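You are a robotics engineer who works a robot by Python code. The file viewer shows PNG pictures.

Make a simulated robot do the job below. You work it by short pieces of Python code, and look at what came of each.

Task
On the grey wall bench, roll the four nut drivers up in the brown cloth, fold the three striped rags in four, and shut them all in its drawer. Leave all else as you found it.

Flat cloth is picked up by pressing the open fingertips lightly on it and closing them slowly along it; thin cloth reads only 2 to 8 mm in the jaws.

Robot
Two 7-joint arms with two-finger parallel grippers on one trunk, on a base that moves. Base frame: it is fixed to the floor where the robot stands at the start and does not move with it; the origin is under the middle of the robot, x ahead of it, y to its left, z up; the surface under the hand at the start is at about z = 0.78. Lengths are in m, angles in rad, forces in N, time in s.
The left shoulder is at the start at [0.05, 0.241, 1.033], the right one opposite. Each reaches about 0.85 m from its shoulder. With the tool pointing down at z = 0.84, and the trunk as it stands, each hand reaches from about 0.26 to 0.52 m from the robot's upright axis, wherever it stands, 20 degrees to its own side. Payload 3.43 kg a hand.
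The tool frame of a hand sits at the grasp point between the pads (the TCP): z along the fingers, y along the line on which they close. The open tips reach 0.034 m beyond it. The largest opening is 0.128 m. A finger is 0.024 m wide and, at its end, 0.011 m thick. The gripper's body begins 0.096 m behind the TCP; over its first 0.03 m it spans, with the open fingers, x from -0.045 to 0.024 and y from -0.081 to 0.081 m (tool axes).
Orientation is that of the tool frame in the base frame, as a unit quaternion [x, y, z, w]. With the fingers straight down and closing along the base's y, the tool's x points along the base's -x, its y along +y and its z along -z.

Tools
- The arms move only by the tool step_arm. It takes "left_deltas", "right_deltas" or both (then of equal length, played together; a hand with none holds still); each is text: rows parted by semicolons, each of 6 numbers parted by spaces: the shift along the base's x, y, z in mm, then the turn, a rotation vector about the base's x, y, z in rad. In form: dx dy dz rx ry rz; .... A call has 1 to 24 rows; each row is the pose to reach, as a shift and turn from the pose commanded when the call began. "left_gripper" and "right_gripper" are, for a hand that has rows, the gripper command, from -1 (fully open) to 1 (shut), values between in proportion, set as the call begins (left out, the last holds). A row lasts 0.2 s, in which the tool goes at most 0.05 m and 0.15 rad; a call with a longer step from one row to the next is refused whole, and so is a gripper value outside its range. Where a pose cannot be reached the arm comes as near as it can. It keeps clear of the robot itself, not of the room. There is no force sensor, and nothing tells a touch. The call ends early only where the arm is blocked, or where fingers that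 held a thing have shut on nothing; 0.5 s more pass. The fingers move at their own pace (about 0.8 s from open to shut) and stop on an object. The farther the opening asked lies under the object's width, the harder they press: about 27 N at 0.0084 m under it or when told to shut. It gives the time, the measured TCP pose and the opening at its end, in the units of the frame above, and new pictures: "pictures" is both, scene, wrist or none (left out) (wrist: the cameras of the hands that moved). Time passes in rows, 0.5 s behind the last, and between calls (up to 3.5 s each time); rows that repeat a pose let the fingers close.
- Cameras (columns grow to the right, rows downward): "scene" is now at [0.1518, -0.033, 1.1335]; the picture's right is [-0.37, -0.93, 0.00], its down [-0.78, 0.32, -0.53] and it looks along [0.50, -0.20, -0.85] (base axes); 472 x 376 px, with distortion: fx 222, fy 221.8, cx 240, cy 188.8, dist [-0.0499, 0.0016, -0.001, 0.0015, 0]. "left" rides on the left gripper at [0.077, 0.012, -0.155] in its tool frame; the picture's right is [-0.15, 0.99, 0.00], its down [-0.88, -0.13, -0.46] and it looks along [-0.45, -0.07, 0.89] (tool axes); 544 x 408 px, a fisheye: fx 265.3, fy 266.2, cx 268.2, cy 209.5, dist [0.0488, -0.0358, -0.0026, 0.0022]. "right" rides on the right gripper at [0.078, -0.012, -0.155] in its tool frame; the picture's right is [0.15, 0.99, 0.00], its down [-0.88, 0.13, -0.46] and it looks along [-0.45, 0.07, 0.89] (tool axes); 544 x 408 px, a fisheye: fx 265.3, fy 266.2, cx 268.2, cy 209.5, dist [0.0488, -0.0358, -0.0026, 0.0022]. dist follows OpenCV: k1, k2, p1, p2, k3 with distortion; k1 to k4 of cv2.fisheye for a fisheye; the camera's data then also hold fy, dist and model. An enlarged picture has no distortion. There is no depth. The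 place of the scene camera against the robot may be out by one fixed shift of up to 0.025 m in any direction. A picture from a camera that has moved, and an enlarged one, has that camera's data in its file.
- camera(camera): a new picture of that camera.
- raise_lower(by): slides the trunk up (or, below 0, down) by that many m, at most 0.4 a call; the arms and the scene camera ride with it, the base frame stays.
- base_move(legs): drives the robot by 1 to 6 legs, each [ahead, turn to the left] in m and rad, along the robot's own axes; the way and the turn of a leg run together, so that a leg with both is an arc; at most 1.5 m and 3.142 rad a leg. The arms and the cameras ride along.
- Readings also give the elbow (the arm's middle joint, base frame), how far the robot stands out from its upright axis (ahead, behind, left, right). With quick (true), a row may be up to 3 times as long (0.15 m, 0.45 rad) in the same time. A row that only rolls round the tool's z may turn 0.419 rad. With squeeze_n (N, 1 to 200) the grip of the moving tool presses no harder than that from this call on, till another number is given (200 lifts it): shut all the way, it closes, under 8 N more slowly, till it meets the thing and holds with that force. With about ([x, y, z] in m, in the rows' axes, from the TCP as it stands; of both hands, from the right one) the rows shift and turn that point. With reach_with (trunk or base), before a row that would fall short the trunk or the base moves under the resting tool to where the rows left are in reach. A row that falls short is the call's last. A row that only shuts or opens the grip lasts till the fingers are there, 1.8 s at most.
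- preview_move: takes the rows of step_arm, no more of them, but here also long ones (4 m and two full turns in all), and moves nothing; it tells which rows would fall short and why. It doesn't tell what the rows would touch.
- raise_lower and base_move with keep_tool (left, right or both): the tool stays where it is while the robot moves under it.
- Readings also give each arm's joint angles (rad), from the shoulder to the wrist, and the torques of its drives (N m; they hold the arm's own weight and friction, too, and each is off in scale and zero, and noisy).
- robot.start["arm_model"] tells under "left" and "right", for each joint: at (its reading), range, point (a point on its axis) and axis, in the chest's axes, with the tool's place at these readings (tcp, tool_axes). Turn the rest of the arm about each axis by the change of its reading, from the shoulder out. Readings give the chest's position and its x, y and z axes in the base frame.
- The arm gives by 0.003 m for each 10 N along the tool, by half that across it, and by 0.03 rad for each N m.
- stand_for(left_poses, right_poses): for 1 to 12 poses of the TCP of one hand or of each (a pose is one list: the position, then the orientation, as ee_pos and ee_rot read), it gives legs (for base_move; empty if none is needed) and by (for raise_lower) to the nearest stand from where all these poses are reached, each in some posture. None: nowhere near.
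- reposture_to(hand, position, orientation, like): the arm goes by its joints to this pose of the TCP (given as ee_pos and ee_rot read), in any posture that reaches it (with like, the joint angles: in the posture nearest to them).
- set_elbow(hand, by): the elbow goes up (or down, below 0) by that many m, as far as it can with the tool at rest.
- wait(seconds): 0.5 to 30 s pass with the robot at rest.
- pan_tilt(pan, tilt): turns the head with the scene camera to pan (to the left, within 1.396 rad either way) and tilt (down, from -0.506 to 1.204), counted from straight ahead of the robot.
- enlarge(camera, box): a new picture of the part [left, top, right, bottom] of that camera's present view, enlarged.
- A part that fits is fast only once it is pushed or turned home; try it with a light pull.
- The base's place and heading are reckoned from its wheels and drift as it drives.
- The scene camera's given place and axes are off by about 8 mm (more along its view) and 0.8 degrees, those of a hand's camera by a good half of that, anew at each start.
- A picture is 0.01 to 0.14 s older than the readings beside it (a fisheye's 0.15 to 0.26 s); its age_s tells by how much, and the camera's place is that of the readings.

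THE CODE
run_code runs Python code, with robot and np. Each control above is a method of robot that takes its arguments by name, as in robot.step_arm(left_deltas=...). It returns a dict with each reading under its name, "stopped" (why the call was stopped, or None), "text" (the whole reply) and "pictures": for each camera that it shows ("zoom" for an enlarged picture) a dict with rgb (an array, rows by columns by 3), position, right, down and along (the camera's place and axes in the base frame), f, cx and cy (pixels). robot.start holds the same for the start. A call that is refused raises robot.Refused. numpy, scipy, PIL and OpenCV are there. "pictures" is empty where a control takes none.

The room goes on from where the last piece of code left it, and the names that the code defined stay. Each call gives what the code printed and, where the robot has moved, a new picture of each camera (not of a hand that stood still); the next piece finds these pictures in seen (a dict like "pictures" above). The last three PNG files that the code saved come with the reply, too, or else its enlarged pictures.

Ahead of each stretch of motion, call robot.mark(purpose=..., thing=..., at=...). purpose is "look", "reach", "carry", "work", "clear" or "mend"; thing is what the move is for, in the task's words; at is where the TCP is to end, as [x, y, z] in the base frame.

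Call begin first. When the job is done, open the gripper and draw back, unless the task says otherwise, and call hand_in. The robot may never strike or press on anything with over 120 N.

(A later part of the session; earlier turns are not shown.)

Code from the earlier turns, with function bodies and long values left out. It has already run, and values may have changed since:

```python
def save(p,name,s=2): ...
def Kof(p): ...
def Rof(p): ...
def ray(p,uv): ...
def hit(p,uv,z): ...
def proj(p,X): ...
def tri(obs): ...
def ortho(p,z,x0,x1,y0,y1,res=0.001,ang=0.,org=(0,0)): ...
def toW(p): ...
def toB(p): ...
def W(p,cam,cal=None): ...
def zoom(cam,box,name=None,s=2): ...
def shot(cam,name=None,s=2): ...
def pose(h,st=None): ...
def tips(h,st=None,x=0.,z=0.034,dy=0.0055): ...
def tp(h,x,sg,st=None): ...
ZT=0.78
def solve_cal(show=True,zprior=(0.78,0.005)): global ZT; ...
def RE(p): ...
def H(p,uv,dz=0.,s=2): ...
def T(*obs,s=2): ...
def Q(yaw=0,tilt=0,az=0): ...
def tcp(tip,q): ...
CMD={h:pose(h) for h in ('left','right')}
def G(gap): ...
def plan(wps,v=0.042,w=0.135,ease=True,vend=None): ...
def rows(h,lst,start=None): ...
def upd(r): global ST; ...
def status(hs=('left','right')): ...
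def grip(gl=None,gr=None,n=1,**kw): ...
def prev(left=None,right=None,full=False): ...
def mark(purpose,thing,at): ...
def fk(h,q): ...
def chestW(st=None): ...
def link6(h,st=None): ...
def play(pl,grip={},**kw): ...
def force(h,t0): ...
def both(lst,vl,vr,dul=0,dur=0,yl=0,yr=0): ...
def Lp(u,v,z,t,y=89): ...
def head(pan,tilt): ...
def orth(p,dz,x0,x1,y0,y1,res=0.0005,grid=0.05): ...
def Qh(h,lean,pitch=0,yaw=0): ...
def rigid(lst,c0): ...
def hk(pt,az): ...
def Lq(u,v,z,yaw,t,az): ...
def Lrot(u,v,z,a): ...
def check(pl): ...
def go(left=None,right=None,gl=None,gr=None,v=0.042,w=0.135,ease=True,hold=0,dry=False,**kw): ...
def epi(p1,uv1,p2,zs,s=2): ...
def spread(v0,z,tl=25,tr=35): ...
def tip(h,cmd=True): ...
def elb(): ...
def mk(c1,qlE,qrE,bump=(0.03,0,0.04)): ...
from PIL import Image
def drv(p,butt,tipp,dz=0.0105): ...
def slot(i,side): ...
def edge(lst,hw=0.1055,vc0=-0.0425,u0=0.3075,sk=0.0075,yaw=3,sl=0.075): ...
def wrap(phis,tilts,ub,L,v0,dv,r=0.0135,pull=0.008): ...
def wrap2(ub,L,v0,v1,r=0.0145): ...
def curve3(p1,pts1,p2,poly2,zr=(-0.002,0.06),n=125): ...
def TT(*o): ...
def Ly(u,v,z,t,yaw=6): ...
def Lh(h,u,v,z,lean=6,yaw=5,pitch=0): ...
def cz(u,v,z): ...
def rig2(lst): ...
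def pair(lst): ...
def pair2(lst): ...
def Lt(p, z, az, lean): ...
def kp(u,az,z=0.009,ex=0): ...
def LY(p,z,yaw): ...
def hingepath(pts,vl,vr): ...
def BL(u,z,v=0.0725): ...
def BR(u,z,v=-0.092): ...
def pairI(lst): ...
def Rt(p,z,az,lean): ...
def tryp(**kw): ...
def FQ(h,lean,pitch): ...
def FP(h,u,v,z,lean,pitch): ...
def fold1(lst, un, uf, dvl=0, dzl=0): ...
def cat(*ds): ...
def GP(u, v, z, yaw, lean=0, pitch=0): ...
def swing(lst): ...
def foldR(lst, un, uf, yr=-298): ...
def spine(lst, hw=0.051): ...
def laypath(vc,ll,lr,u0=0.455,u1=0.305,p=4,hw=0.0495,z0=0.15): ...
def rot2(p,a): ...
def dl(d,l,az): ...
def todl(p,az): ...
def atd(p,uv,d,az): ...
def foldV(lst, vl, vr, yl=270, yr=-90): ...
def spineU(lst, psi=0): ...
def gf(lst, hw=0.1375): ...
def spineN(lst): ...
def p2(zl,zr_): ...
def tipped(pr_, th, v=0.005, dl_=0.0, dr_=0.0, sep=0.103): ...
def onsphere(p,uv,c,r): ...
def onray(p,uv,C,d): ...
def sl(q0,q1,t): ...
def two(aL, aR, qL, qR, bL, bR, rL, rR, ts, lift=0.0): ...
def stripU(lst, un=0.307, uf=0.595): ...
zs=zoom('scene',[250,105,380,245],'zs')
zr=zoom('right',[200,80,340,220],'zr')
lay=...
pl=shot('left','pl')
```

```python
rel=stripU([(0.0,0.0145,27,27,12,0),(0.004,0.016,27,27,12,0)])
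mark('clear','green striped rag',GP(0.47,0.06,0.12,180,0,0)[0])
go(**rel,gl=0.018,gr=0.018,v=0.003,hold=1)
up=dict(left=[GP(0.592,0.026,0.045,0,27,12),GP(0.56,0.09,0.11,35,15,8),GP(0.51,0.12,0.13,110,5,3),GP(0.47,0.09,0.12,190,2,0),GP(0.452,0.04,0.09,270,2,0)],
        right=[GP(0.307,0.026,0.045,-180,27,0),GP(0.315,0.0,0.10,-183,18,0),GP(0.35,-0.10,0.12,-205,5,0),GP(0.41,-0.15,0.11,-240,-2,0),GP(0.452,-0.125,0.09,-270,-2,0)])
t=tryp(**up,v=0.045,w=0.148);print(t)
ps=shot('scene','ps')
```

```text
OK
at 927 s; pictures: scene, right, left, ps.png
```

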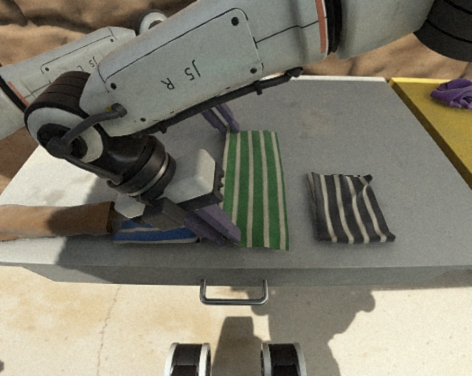

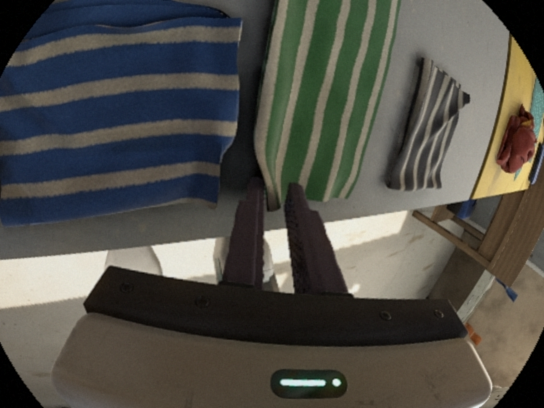

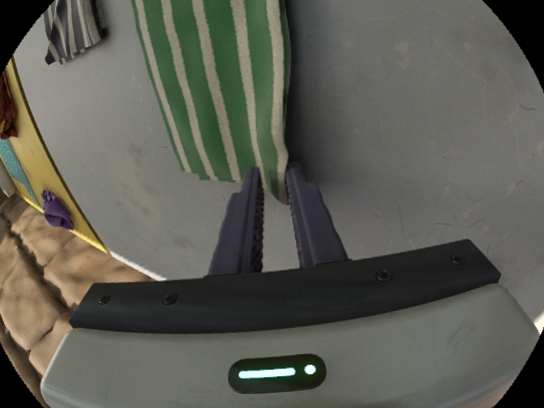

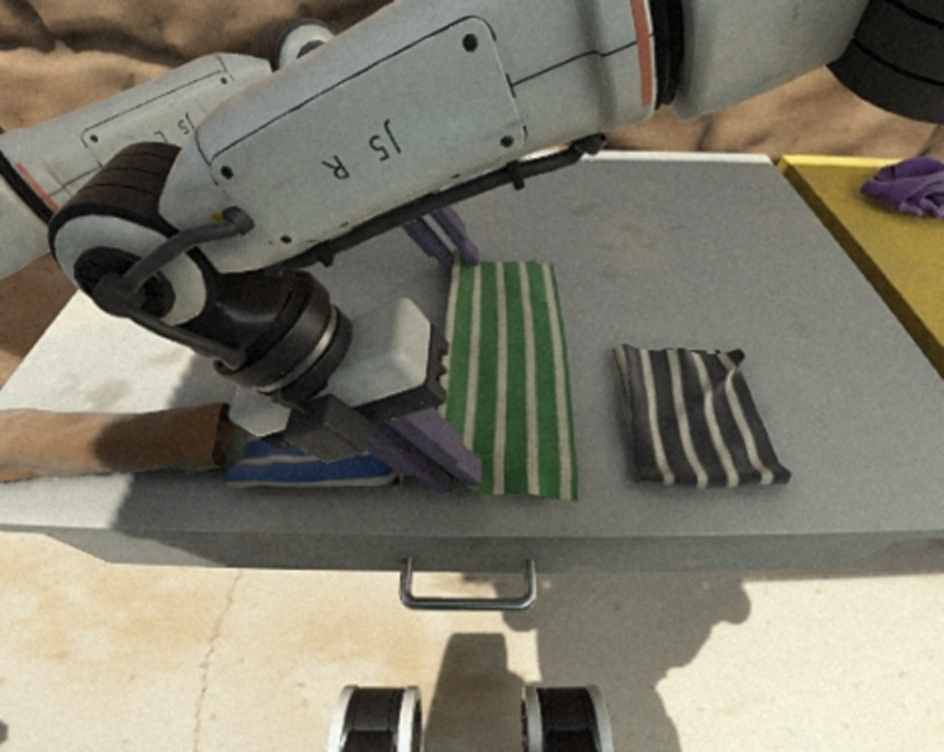

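```python
mark('reach','green striped rag',up['left'][-1][0])
go(**up,v=0.045,w=0.148,gl=0.044,gr=0.044) if False else None
a=dict(left=up['left'][:1],right=up['right'][:1]); b=dict(left=up['left'][1:],right=up['right'][1:])
go(**a,v=0.02)
go(**b,v=0.045,w=0.148,gl=0.044,gr=0.044)
status();elb()
ps=shot('scene','ps'); pl=shot('left','pl'); pr=shot('right','pr')
```

```text
left pos [0.452  0.0417 0.9023] err mm [ 0.   0.5 -0.3] rot err 0.006 gap 0.0436 q [1.876, 0.297, -1.66, 1.45, -1.272, 1.574, 2.714]
right pos [ 0.452  -0.1263  0.9018] err mm [-0.  -0.1 -0.8] rot err 0.002 gap 0.0439 q [2.101, 0.496, -1.979, 1.592, -1.089, 1.41, 2.538]
t 935.2 chest z 1.0325
elbows [0.3094 0.3147 1.122 ] [ 0.2681 -0.3705  1.168 ]
at 935 s; pictures: scene, right, left, ps.png, pl.png, pr.png
```

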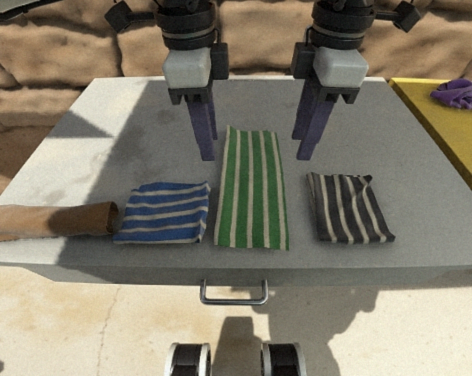

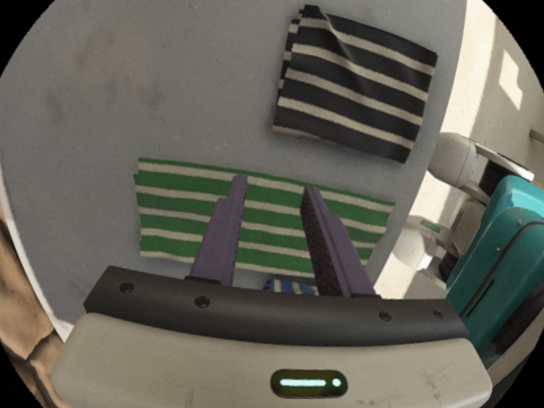

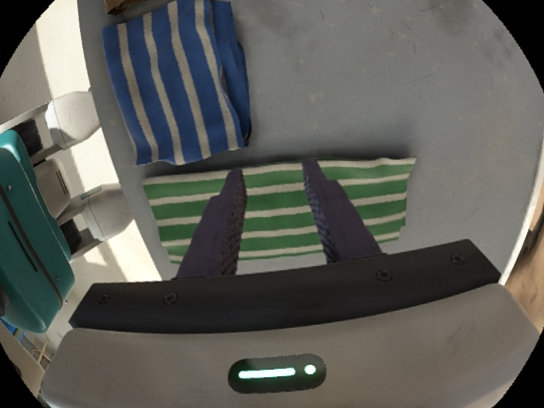

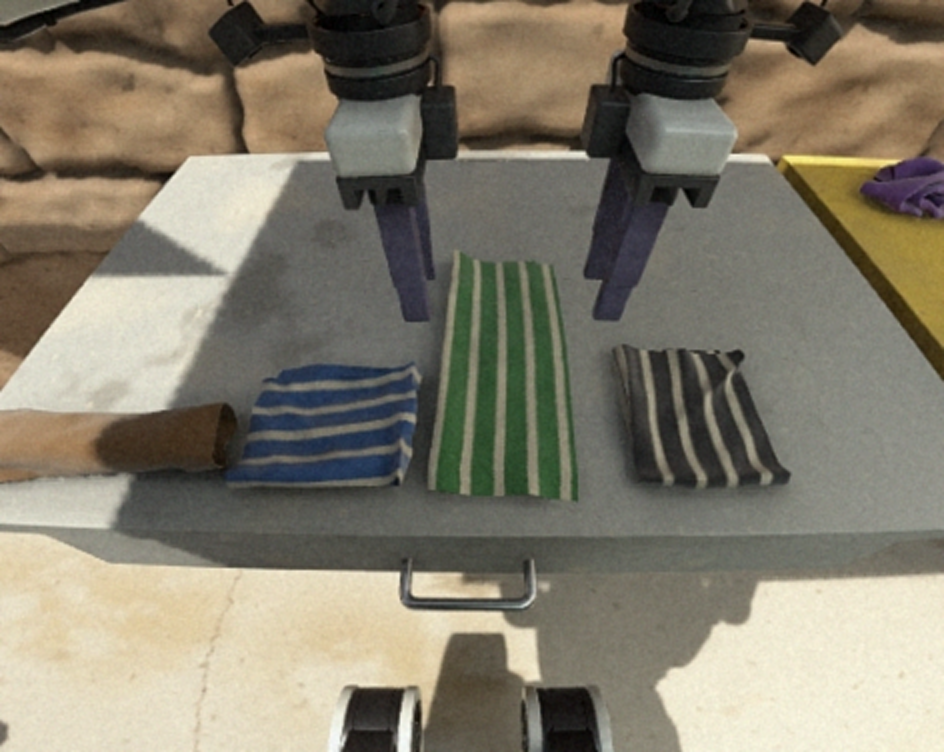

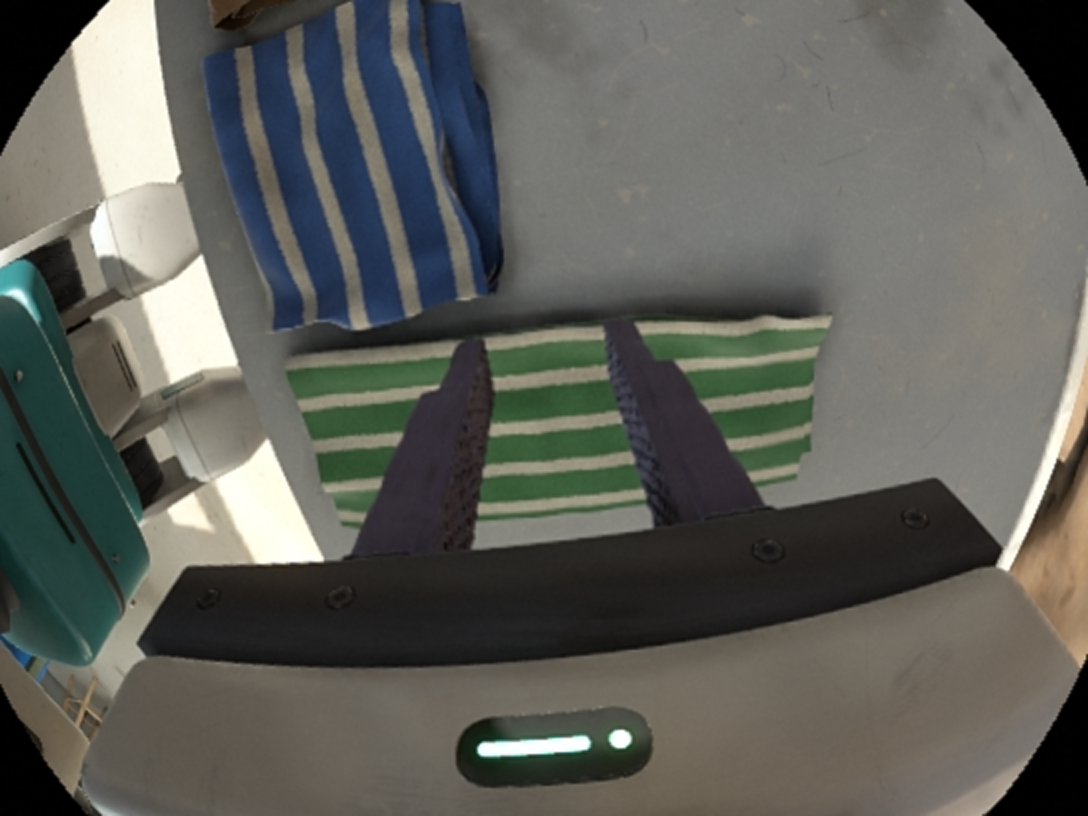

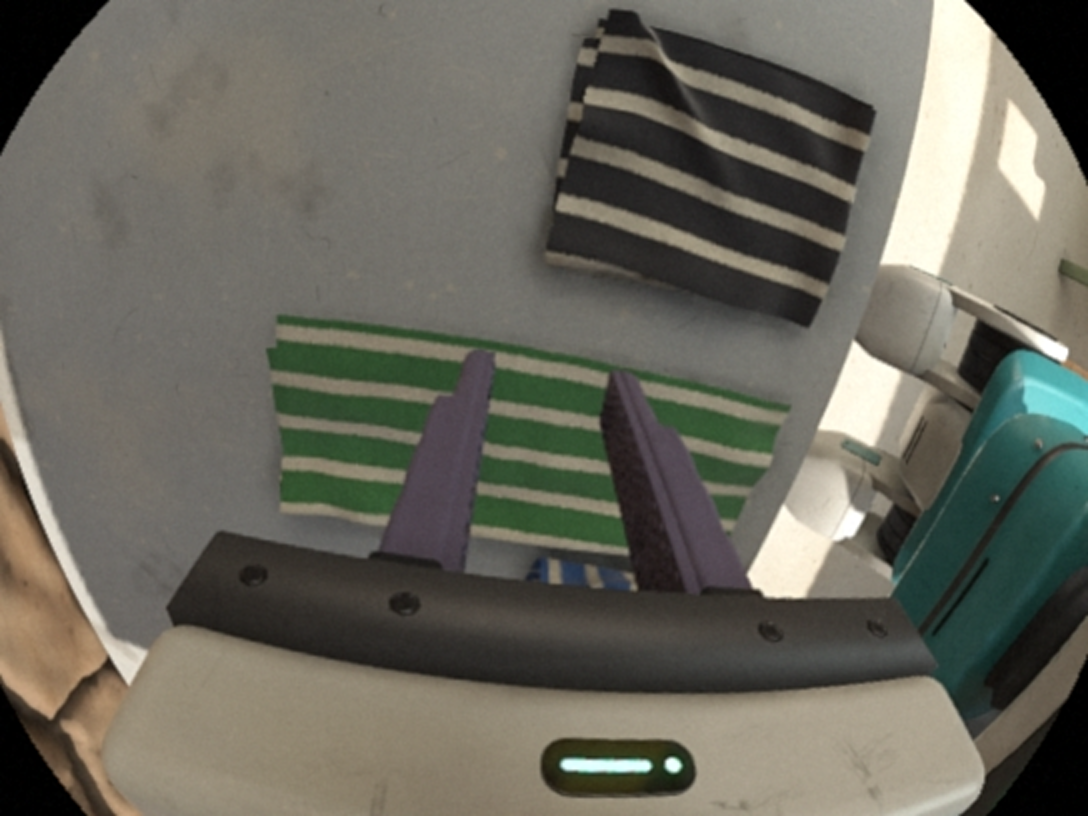

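```python
z1=zoom('right',[115,135,215,275],'z1'); z2=zoom('right',[320,160,420,290],'z2'); z3=zoom('scene',[200,115,310,260],'z3')
```

```text
at 935 s; pictures: z1.png, z2.png, z3.png
```

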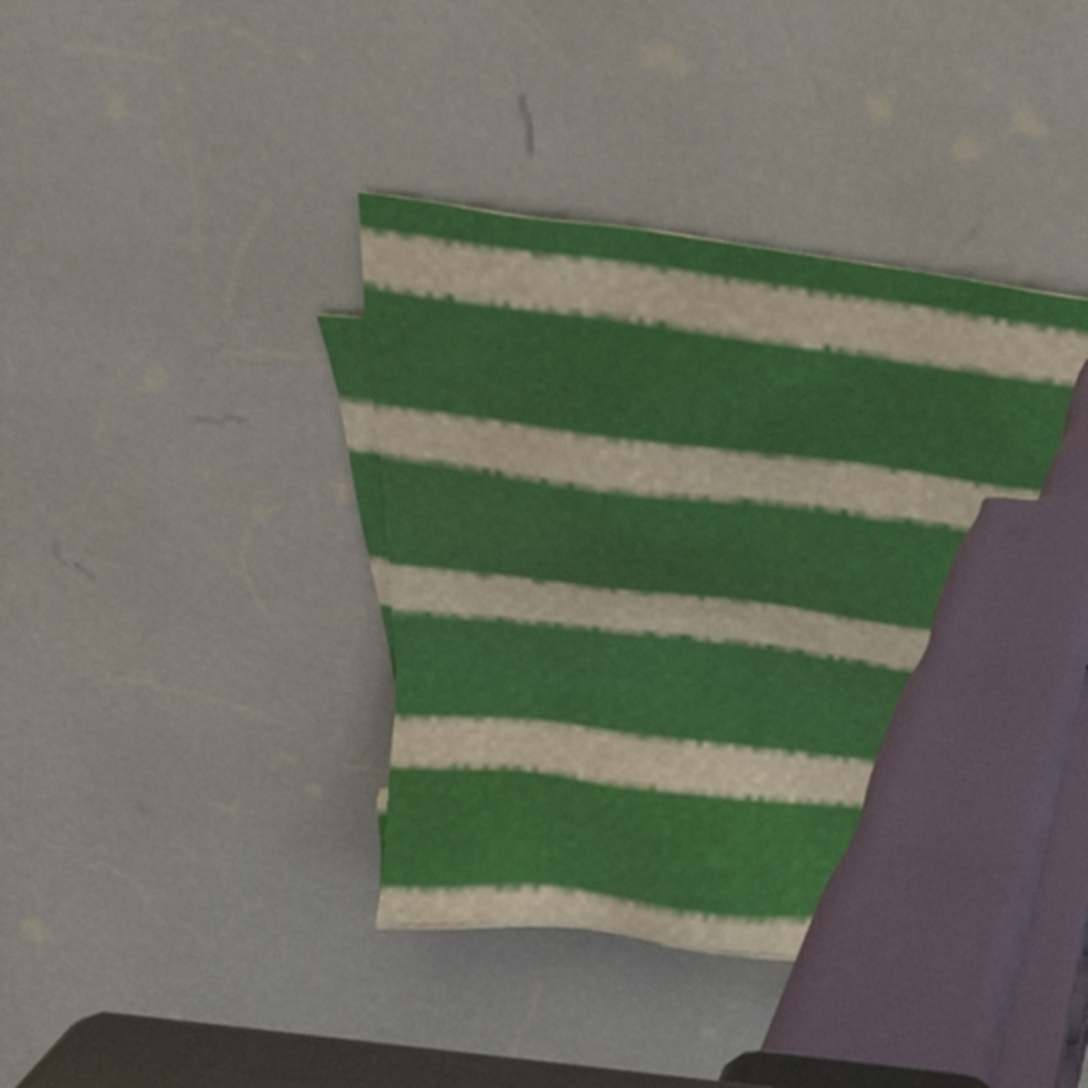

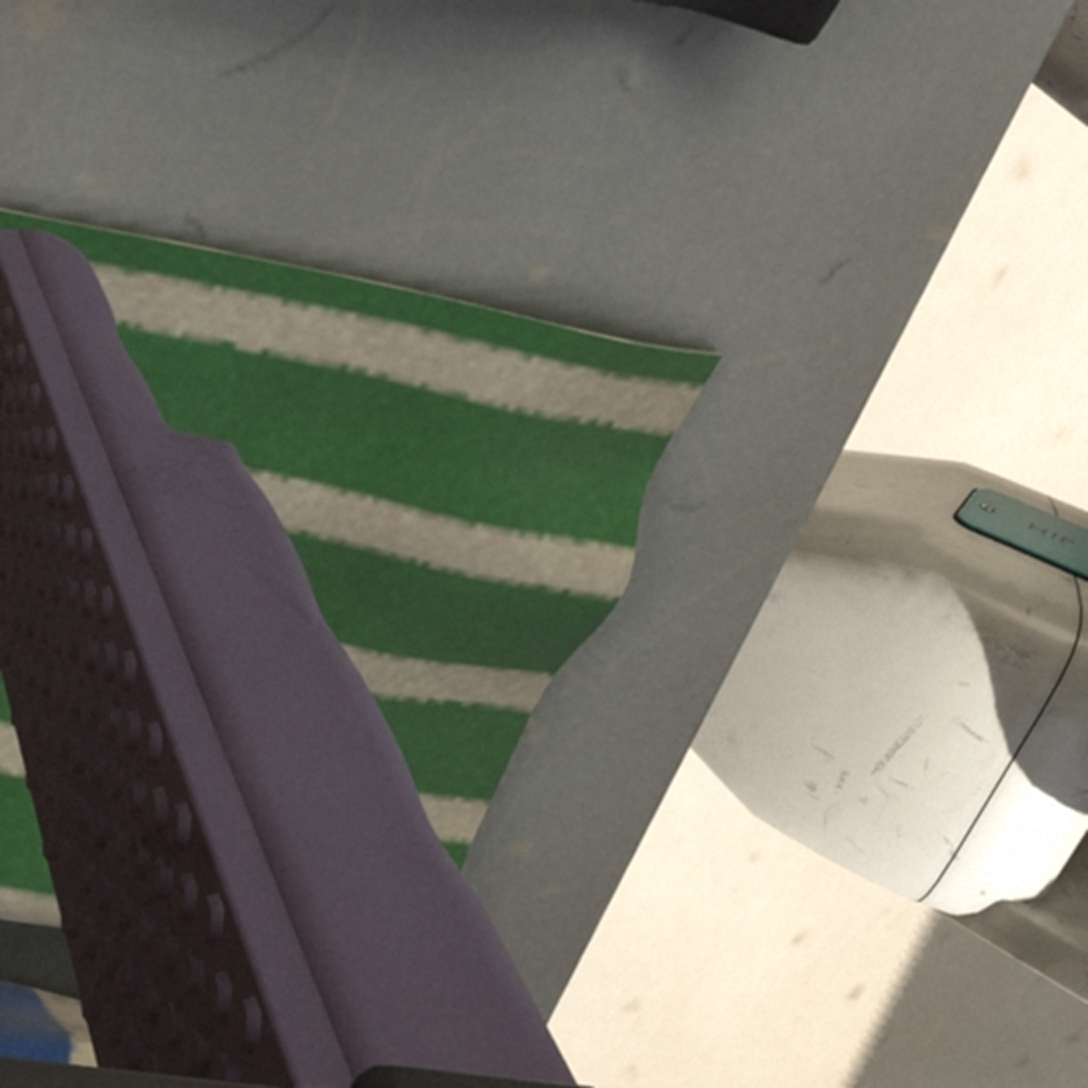

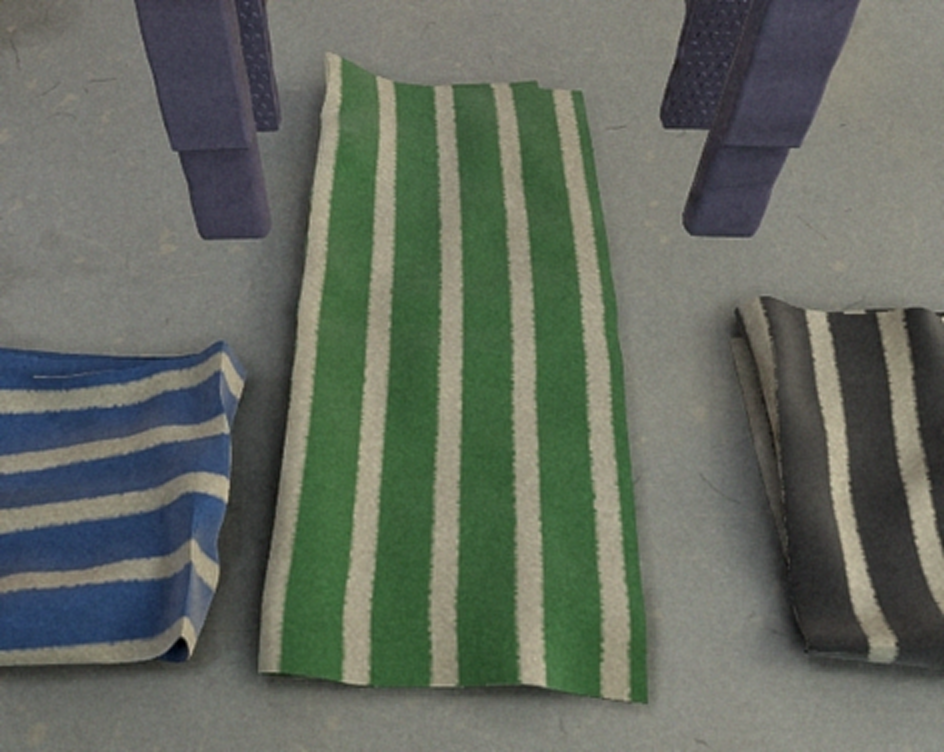

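```python
f=lambda p,uv,z=0.003:np.round(H(p,uv,z)[0][:2],4)
print('top far hem corner',f(z1,(360,194)),f(z3,(582,92)),TT((z1,(360,194)),(z3,(582,92))))
print('low far hem corner',f(z1,(318,318),0.001),f(z3,(538,82),0.001))
print('far fold end',TT((z1,(377,928)),(z3,(327,53)),(pl,(832,317))))
print('top near hem corner',f(z2,(720,353)),f(z3,(648,703)))
print('near low start',f(z2,(645,500),0.001))
print('near fold end',TT((pl,(285,358)),(z3,(258,670))))
print('mid hem',f(pr,(550,355)),f(z3,(620,345)))
print('mid fold',f(pl,(550,325),0.008),f(z3,(293,340),0.008),f(pr,(540,545),0.012))
im=orth(pl,0.004,0.27,0.64,-0.16,0.08,0.0004,0.02);Image.fromarray(im).save('o.png')
```

```text
top far hem corner [ 0.6061 -0.1085] [ 0.6063 -0.1073] (array([ 0.6068, -0.1078,  0.0022]), array([0.5, 0.5]))
low far hem corner [ 0.6158 -0.0857] [ 0.6171 -0.0864]
far fold end (array([0.6048, 0.0183, 0.0272]), array([0.5, 0.9, 0.6]))
top near hem corner [ 0.2915 -0.098 ] [ 0.2894 -0.0963]
near low start [ 0.2915 -0.0692]
near fold end (array([0.2997, 0.0322, 0.0074]), array([0.3, 0.3]))
mid hem [ 0.447  -0.1053] [ 0.4423 -0.106 ]
mid fold [0.4525 0.0252] [0.4418 0.0282] [0.432  0.0257]
at 935 s; pictures: o.png
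```

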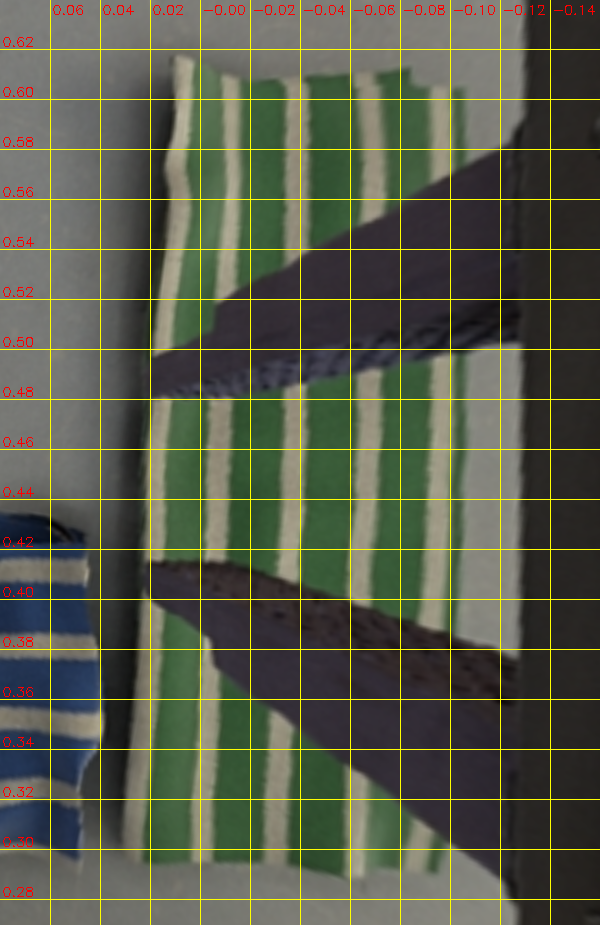

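```python
z4=zoom('left',[225,130,325,230],'z4'); z5=zoom('right',[225,190,325,290],'z5'); z6=zoom('left',[125,150,225,270],'z6')
```

```text
at 935 s; pictures: z4.png, z5.png, z6.png
```

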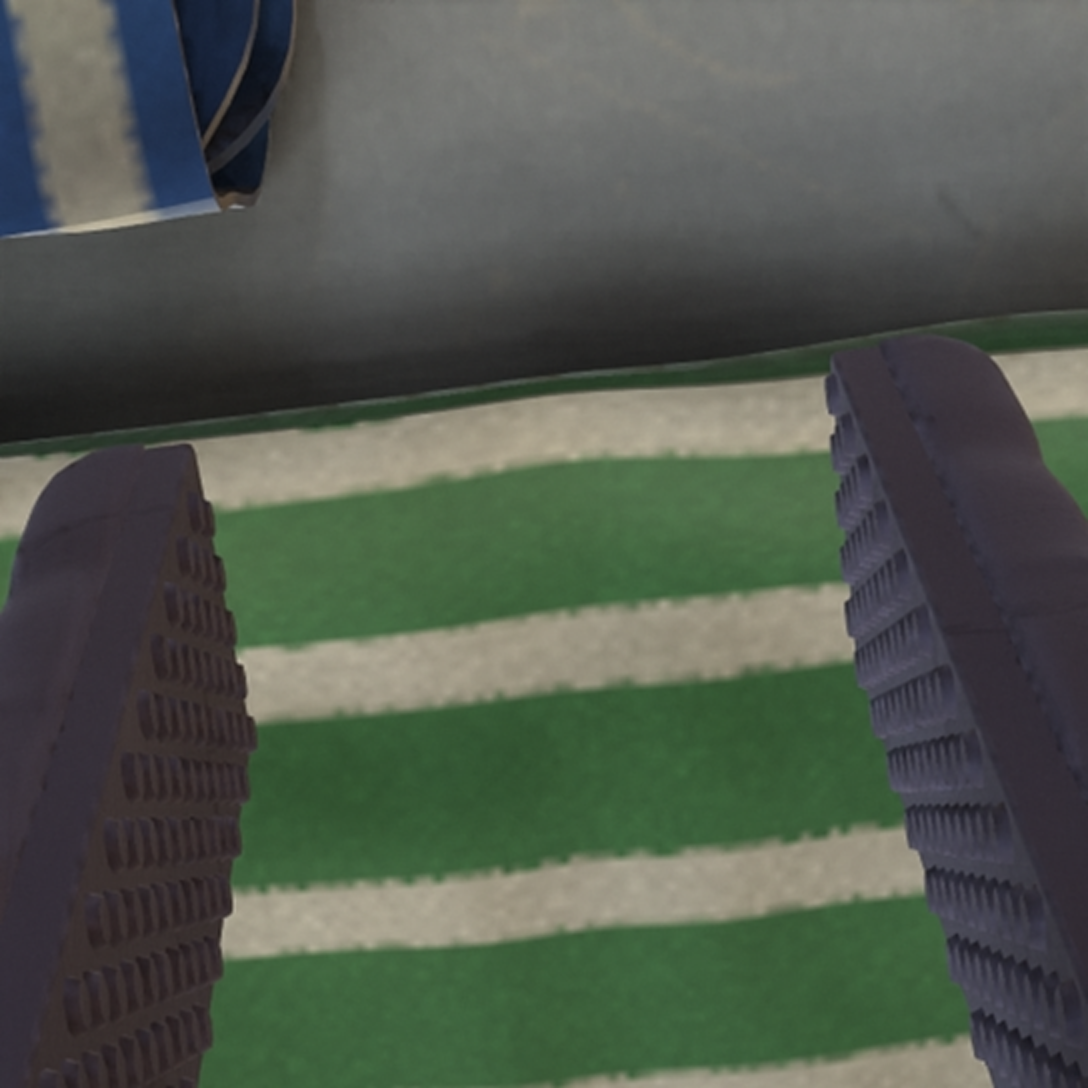

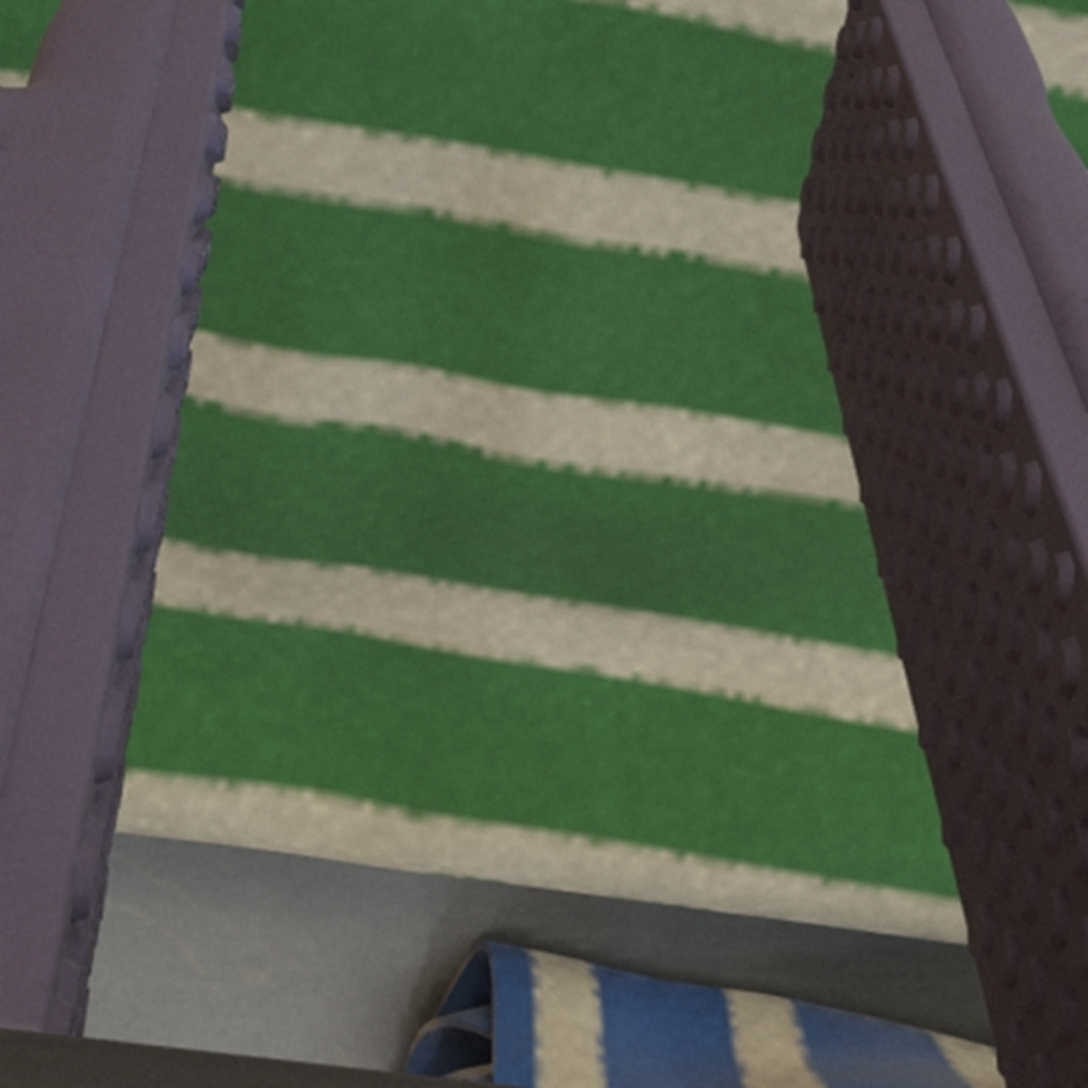

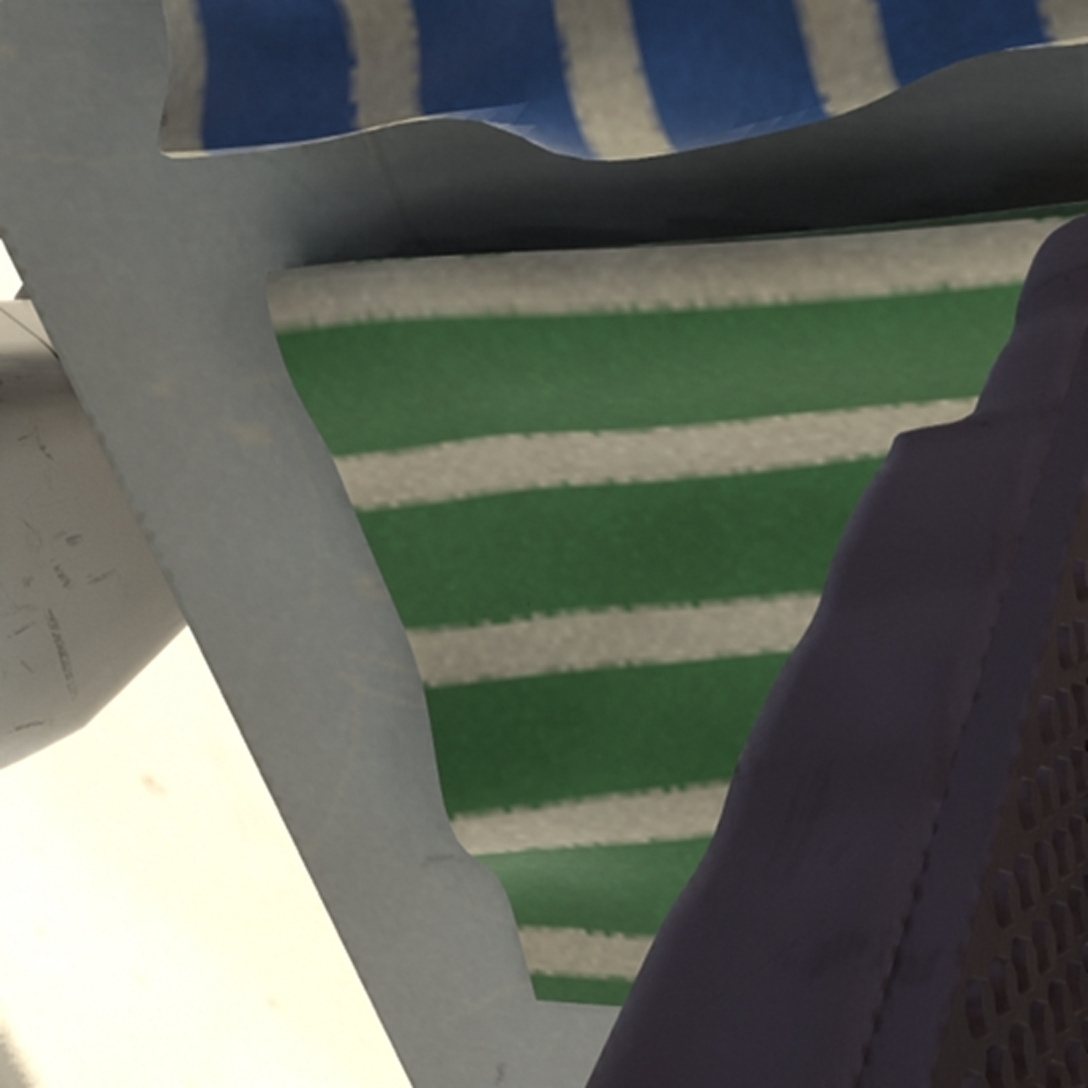

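```python
print('s5 inner edge');curve3(z4,[(550,462),(350,497)],z5,[(128,770),(400,805),(700,853),(955,897)],zr=(-0.005,0.04))
print('s4');curve3(z4,[(550,655),(350,675)],z5,[(160,573),(400,603),(700,655),(905,692)],zr=(-0.005,0.04))
print('s3');curve3(z4,[(550,897),(350,918)],z5,[(195,367),(400,398),(600,433),(850,470)],zr=(-0.005,0.04))
print('s2');curve3(pl,[(550,465),(520,467)],z5,[(225,147),(400,172),(600,208),(800,236)],zr=(-0.005,0.04))
print('s1');curve3(pl,[(550,503),(520,505)],pr,[(495,361),(550,368),(610,379)],zr=(-0.005,0.04))
print('near end');
for a,b in [((275,300),(268,672)),((345,483),(355,683)),((418,658),(444,687)),((460,838),(533,686)),((525,950),(615,699)),((537,999),(648,703))]: print(TT((z6,a),(z3,b)))
```

```text
s5 inner edge
(550, 462) [0.4524 0.0165 0.0113] px 3.3 sens 7.9 px/mm
(350, 497) [0.4321 0.0163 0.0124] px 3.4 sens 7.9 px/mm
s4
(550, 655) [ 0.4494 -0.0083  0.0033] px 0.9 sens 8.5 px/mm
(350, 675) [ 0.4278 -0.0073  0.0033] px 2.9 sens 8.3 px/mm
s3
(550, 897) [ 0.4454 -0.0377  0.0037] px 1.1 sens 9.2 px/mm
(350, 918) [ 0.4228 -0.0368  0.0041] px 1.9 sens 9.1 px/mm
s2
(550, 465) [ 0.4402 -0.0665  0.0023] px 2.0 sens 9.9 px/mm
(520, 467) [ 0.4215 -0.0655  0.0015] px 2.7 sens 9.8 px/mm
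s1
(550, 503) [ 0.4361 -0.0966  0.0015] px 0.6 sens 2.1 px/mm
(520, 505) [ 0.4165 -0.0955  0.0012] px 0.4 sens 2.1 px/mm
near end
(array([0.2991, 0.0285, 0.0076]), array([0.6, 0.6]))
(array([ 0.2963, -0.0002,  0.0049]), array([0.6, 0.6]))
(array([ 0.2953, -0.0299,  0.0039]), array([0.7, 0.7]))
(array([ 0.2932, -0.0587,  0.0093]), array([0.7, 0.7]))
(array([ 0.2914, -0.0862,  0.0025]), array([0.6, 0.6]))
(array([ 0.2899, -0.0967,  0.0023]), array([0.4, 0.4]))
at 935 s; pictures: none, as the robot has not moved
```

```python
def sp2(lst):
    # (uc,vc,z,leanL,leanR,pitch,hw,psi)
    L=[];Rr=[]
    for u,vc,z,ll,lr,p,hw,a in lst:
        o=rot2((0,hw),a)
        L.append(GP(u+o[0],vc+o[1],z,270+a,ll,p));Rr.append(GP(u-o[0],vc-o[1],z,-270+a,lr,p))
    return dict(left=L,right=Rr)
w=sp2([(0.452,-0.034,0.03,3,-3,0,0.046,-2.3),(0.452,-0.034,0.010,3,-3,0,0.046,-2.3),(0.452,-0.034,0.0024,3,-3,0,0.046,-2.3)])
t=tryp(**w,v=0.02);print(t)
if t=='OK':
    mark('reach','green striped rag',w['left'][-1][0])
    go(**w,v=[0.035,0.012,0.004])
    status()
    zl=zoom('left',[190,110,350,270],'zl'); zr=zoom('right',[190,110,350,270],'zr')
```

```text
OK
left pos [0.4538 0.014  0.817 ] err mm [-0.1  0.3  2.1] rot err 0.003 gap 0.0436 q [1.731, 0.232, -1.731, 1.44, -1.379, 1.422, 2.712]
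right pos [ 0.4505 -0.0819  0.8169] err mm [ 0.3 -0.1  2. ] rot err 0.004 gap 0.0439 q [1.955, 0.384, -2.032, 1.6, -1.185, 1.225, 2.683]
t 937.0 chest z 1.0327
at 937 s; pictures: scene, right, left, zl.png, zr.png
```

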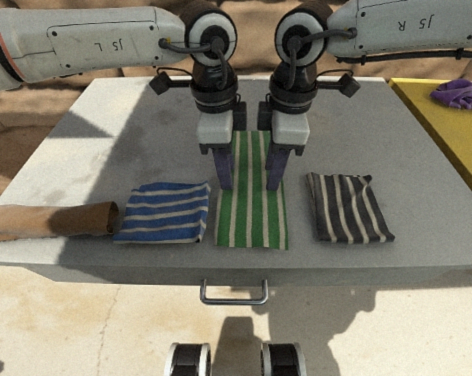

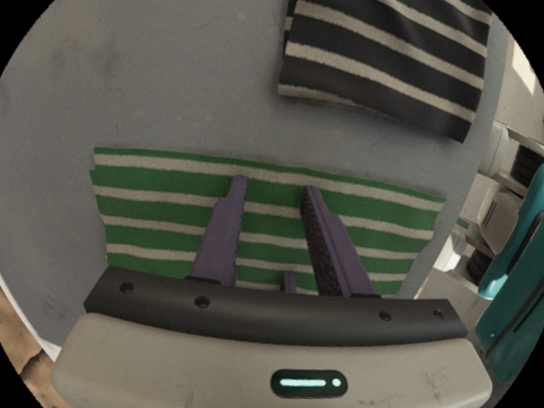

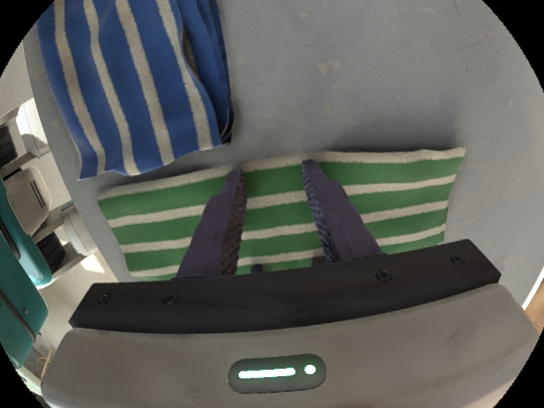

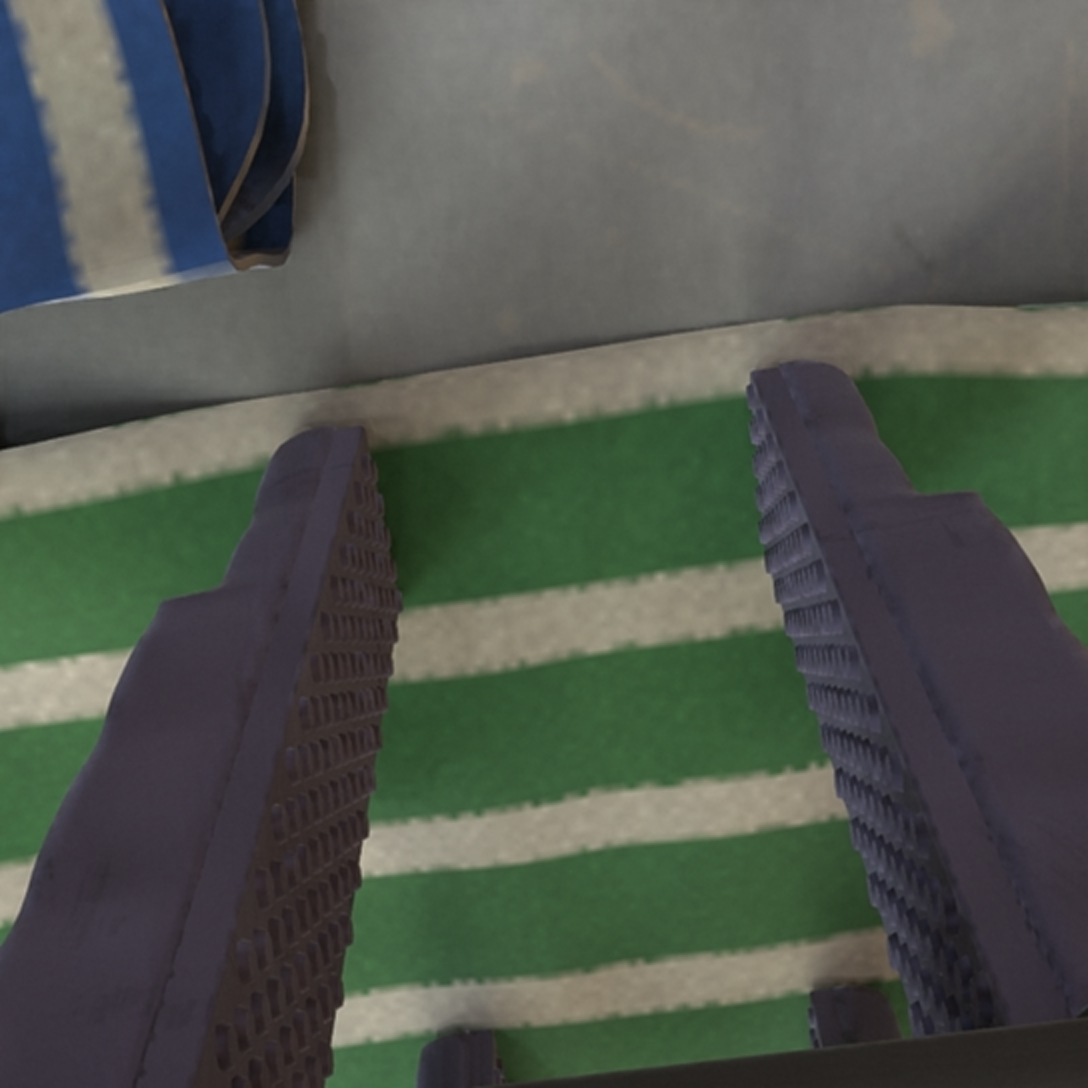

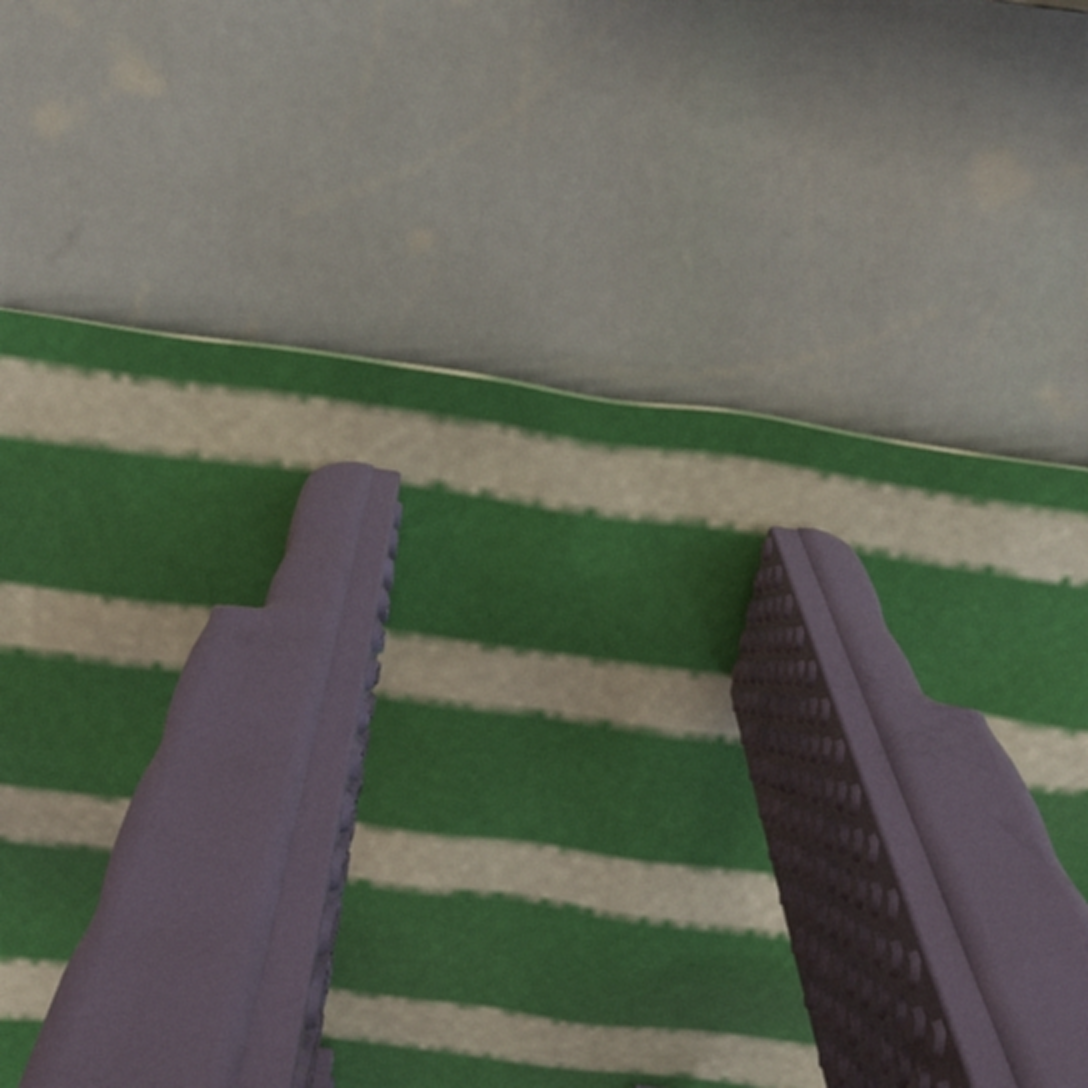

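```python
mark('work','green striped rag',CMD['left'][0])
grip(gl=0,gr=0,squeeze_n=12,n=8); grip(gl=0,gr=0,squeeze_n=200,n=1)
status()
zl=zoom('left',[190,110,350,270],'zl'); zr=zoom('right',[190,110,350,270],'zr'); ps=shot('scene','ps')
```

```text
left pos [0.454  0.0136 0.817 ] err mm [ 0.1 -0.2  2.1] rot err 0.002 gap 0.0036 q [1.731, 0.232, -1.73, 1.44, -1.379, 1.422, 2.71]
right pos [ 0.4506 -0.0818  0.817 ] err mm [ 0.4 -0.1  2.1] rot err 0.008 gap 0.0025 q [1.955, 0.391, -2.032, 1.606, -1.187, 1.22, 2.684]
t 941.9 chest z 1.0325
at 942 s; pictures: scene, right, left, zl.png, zr.png, ps.png
```

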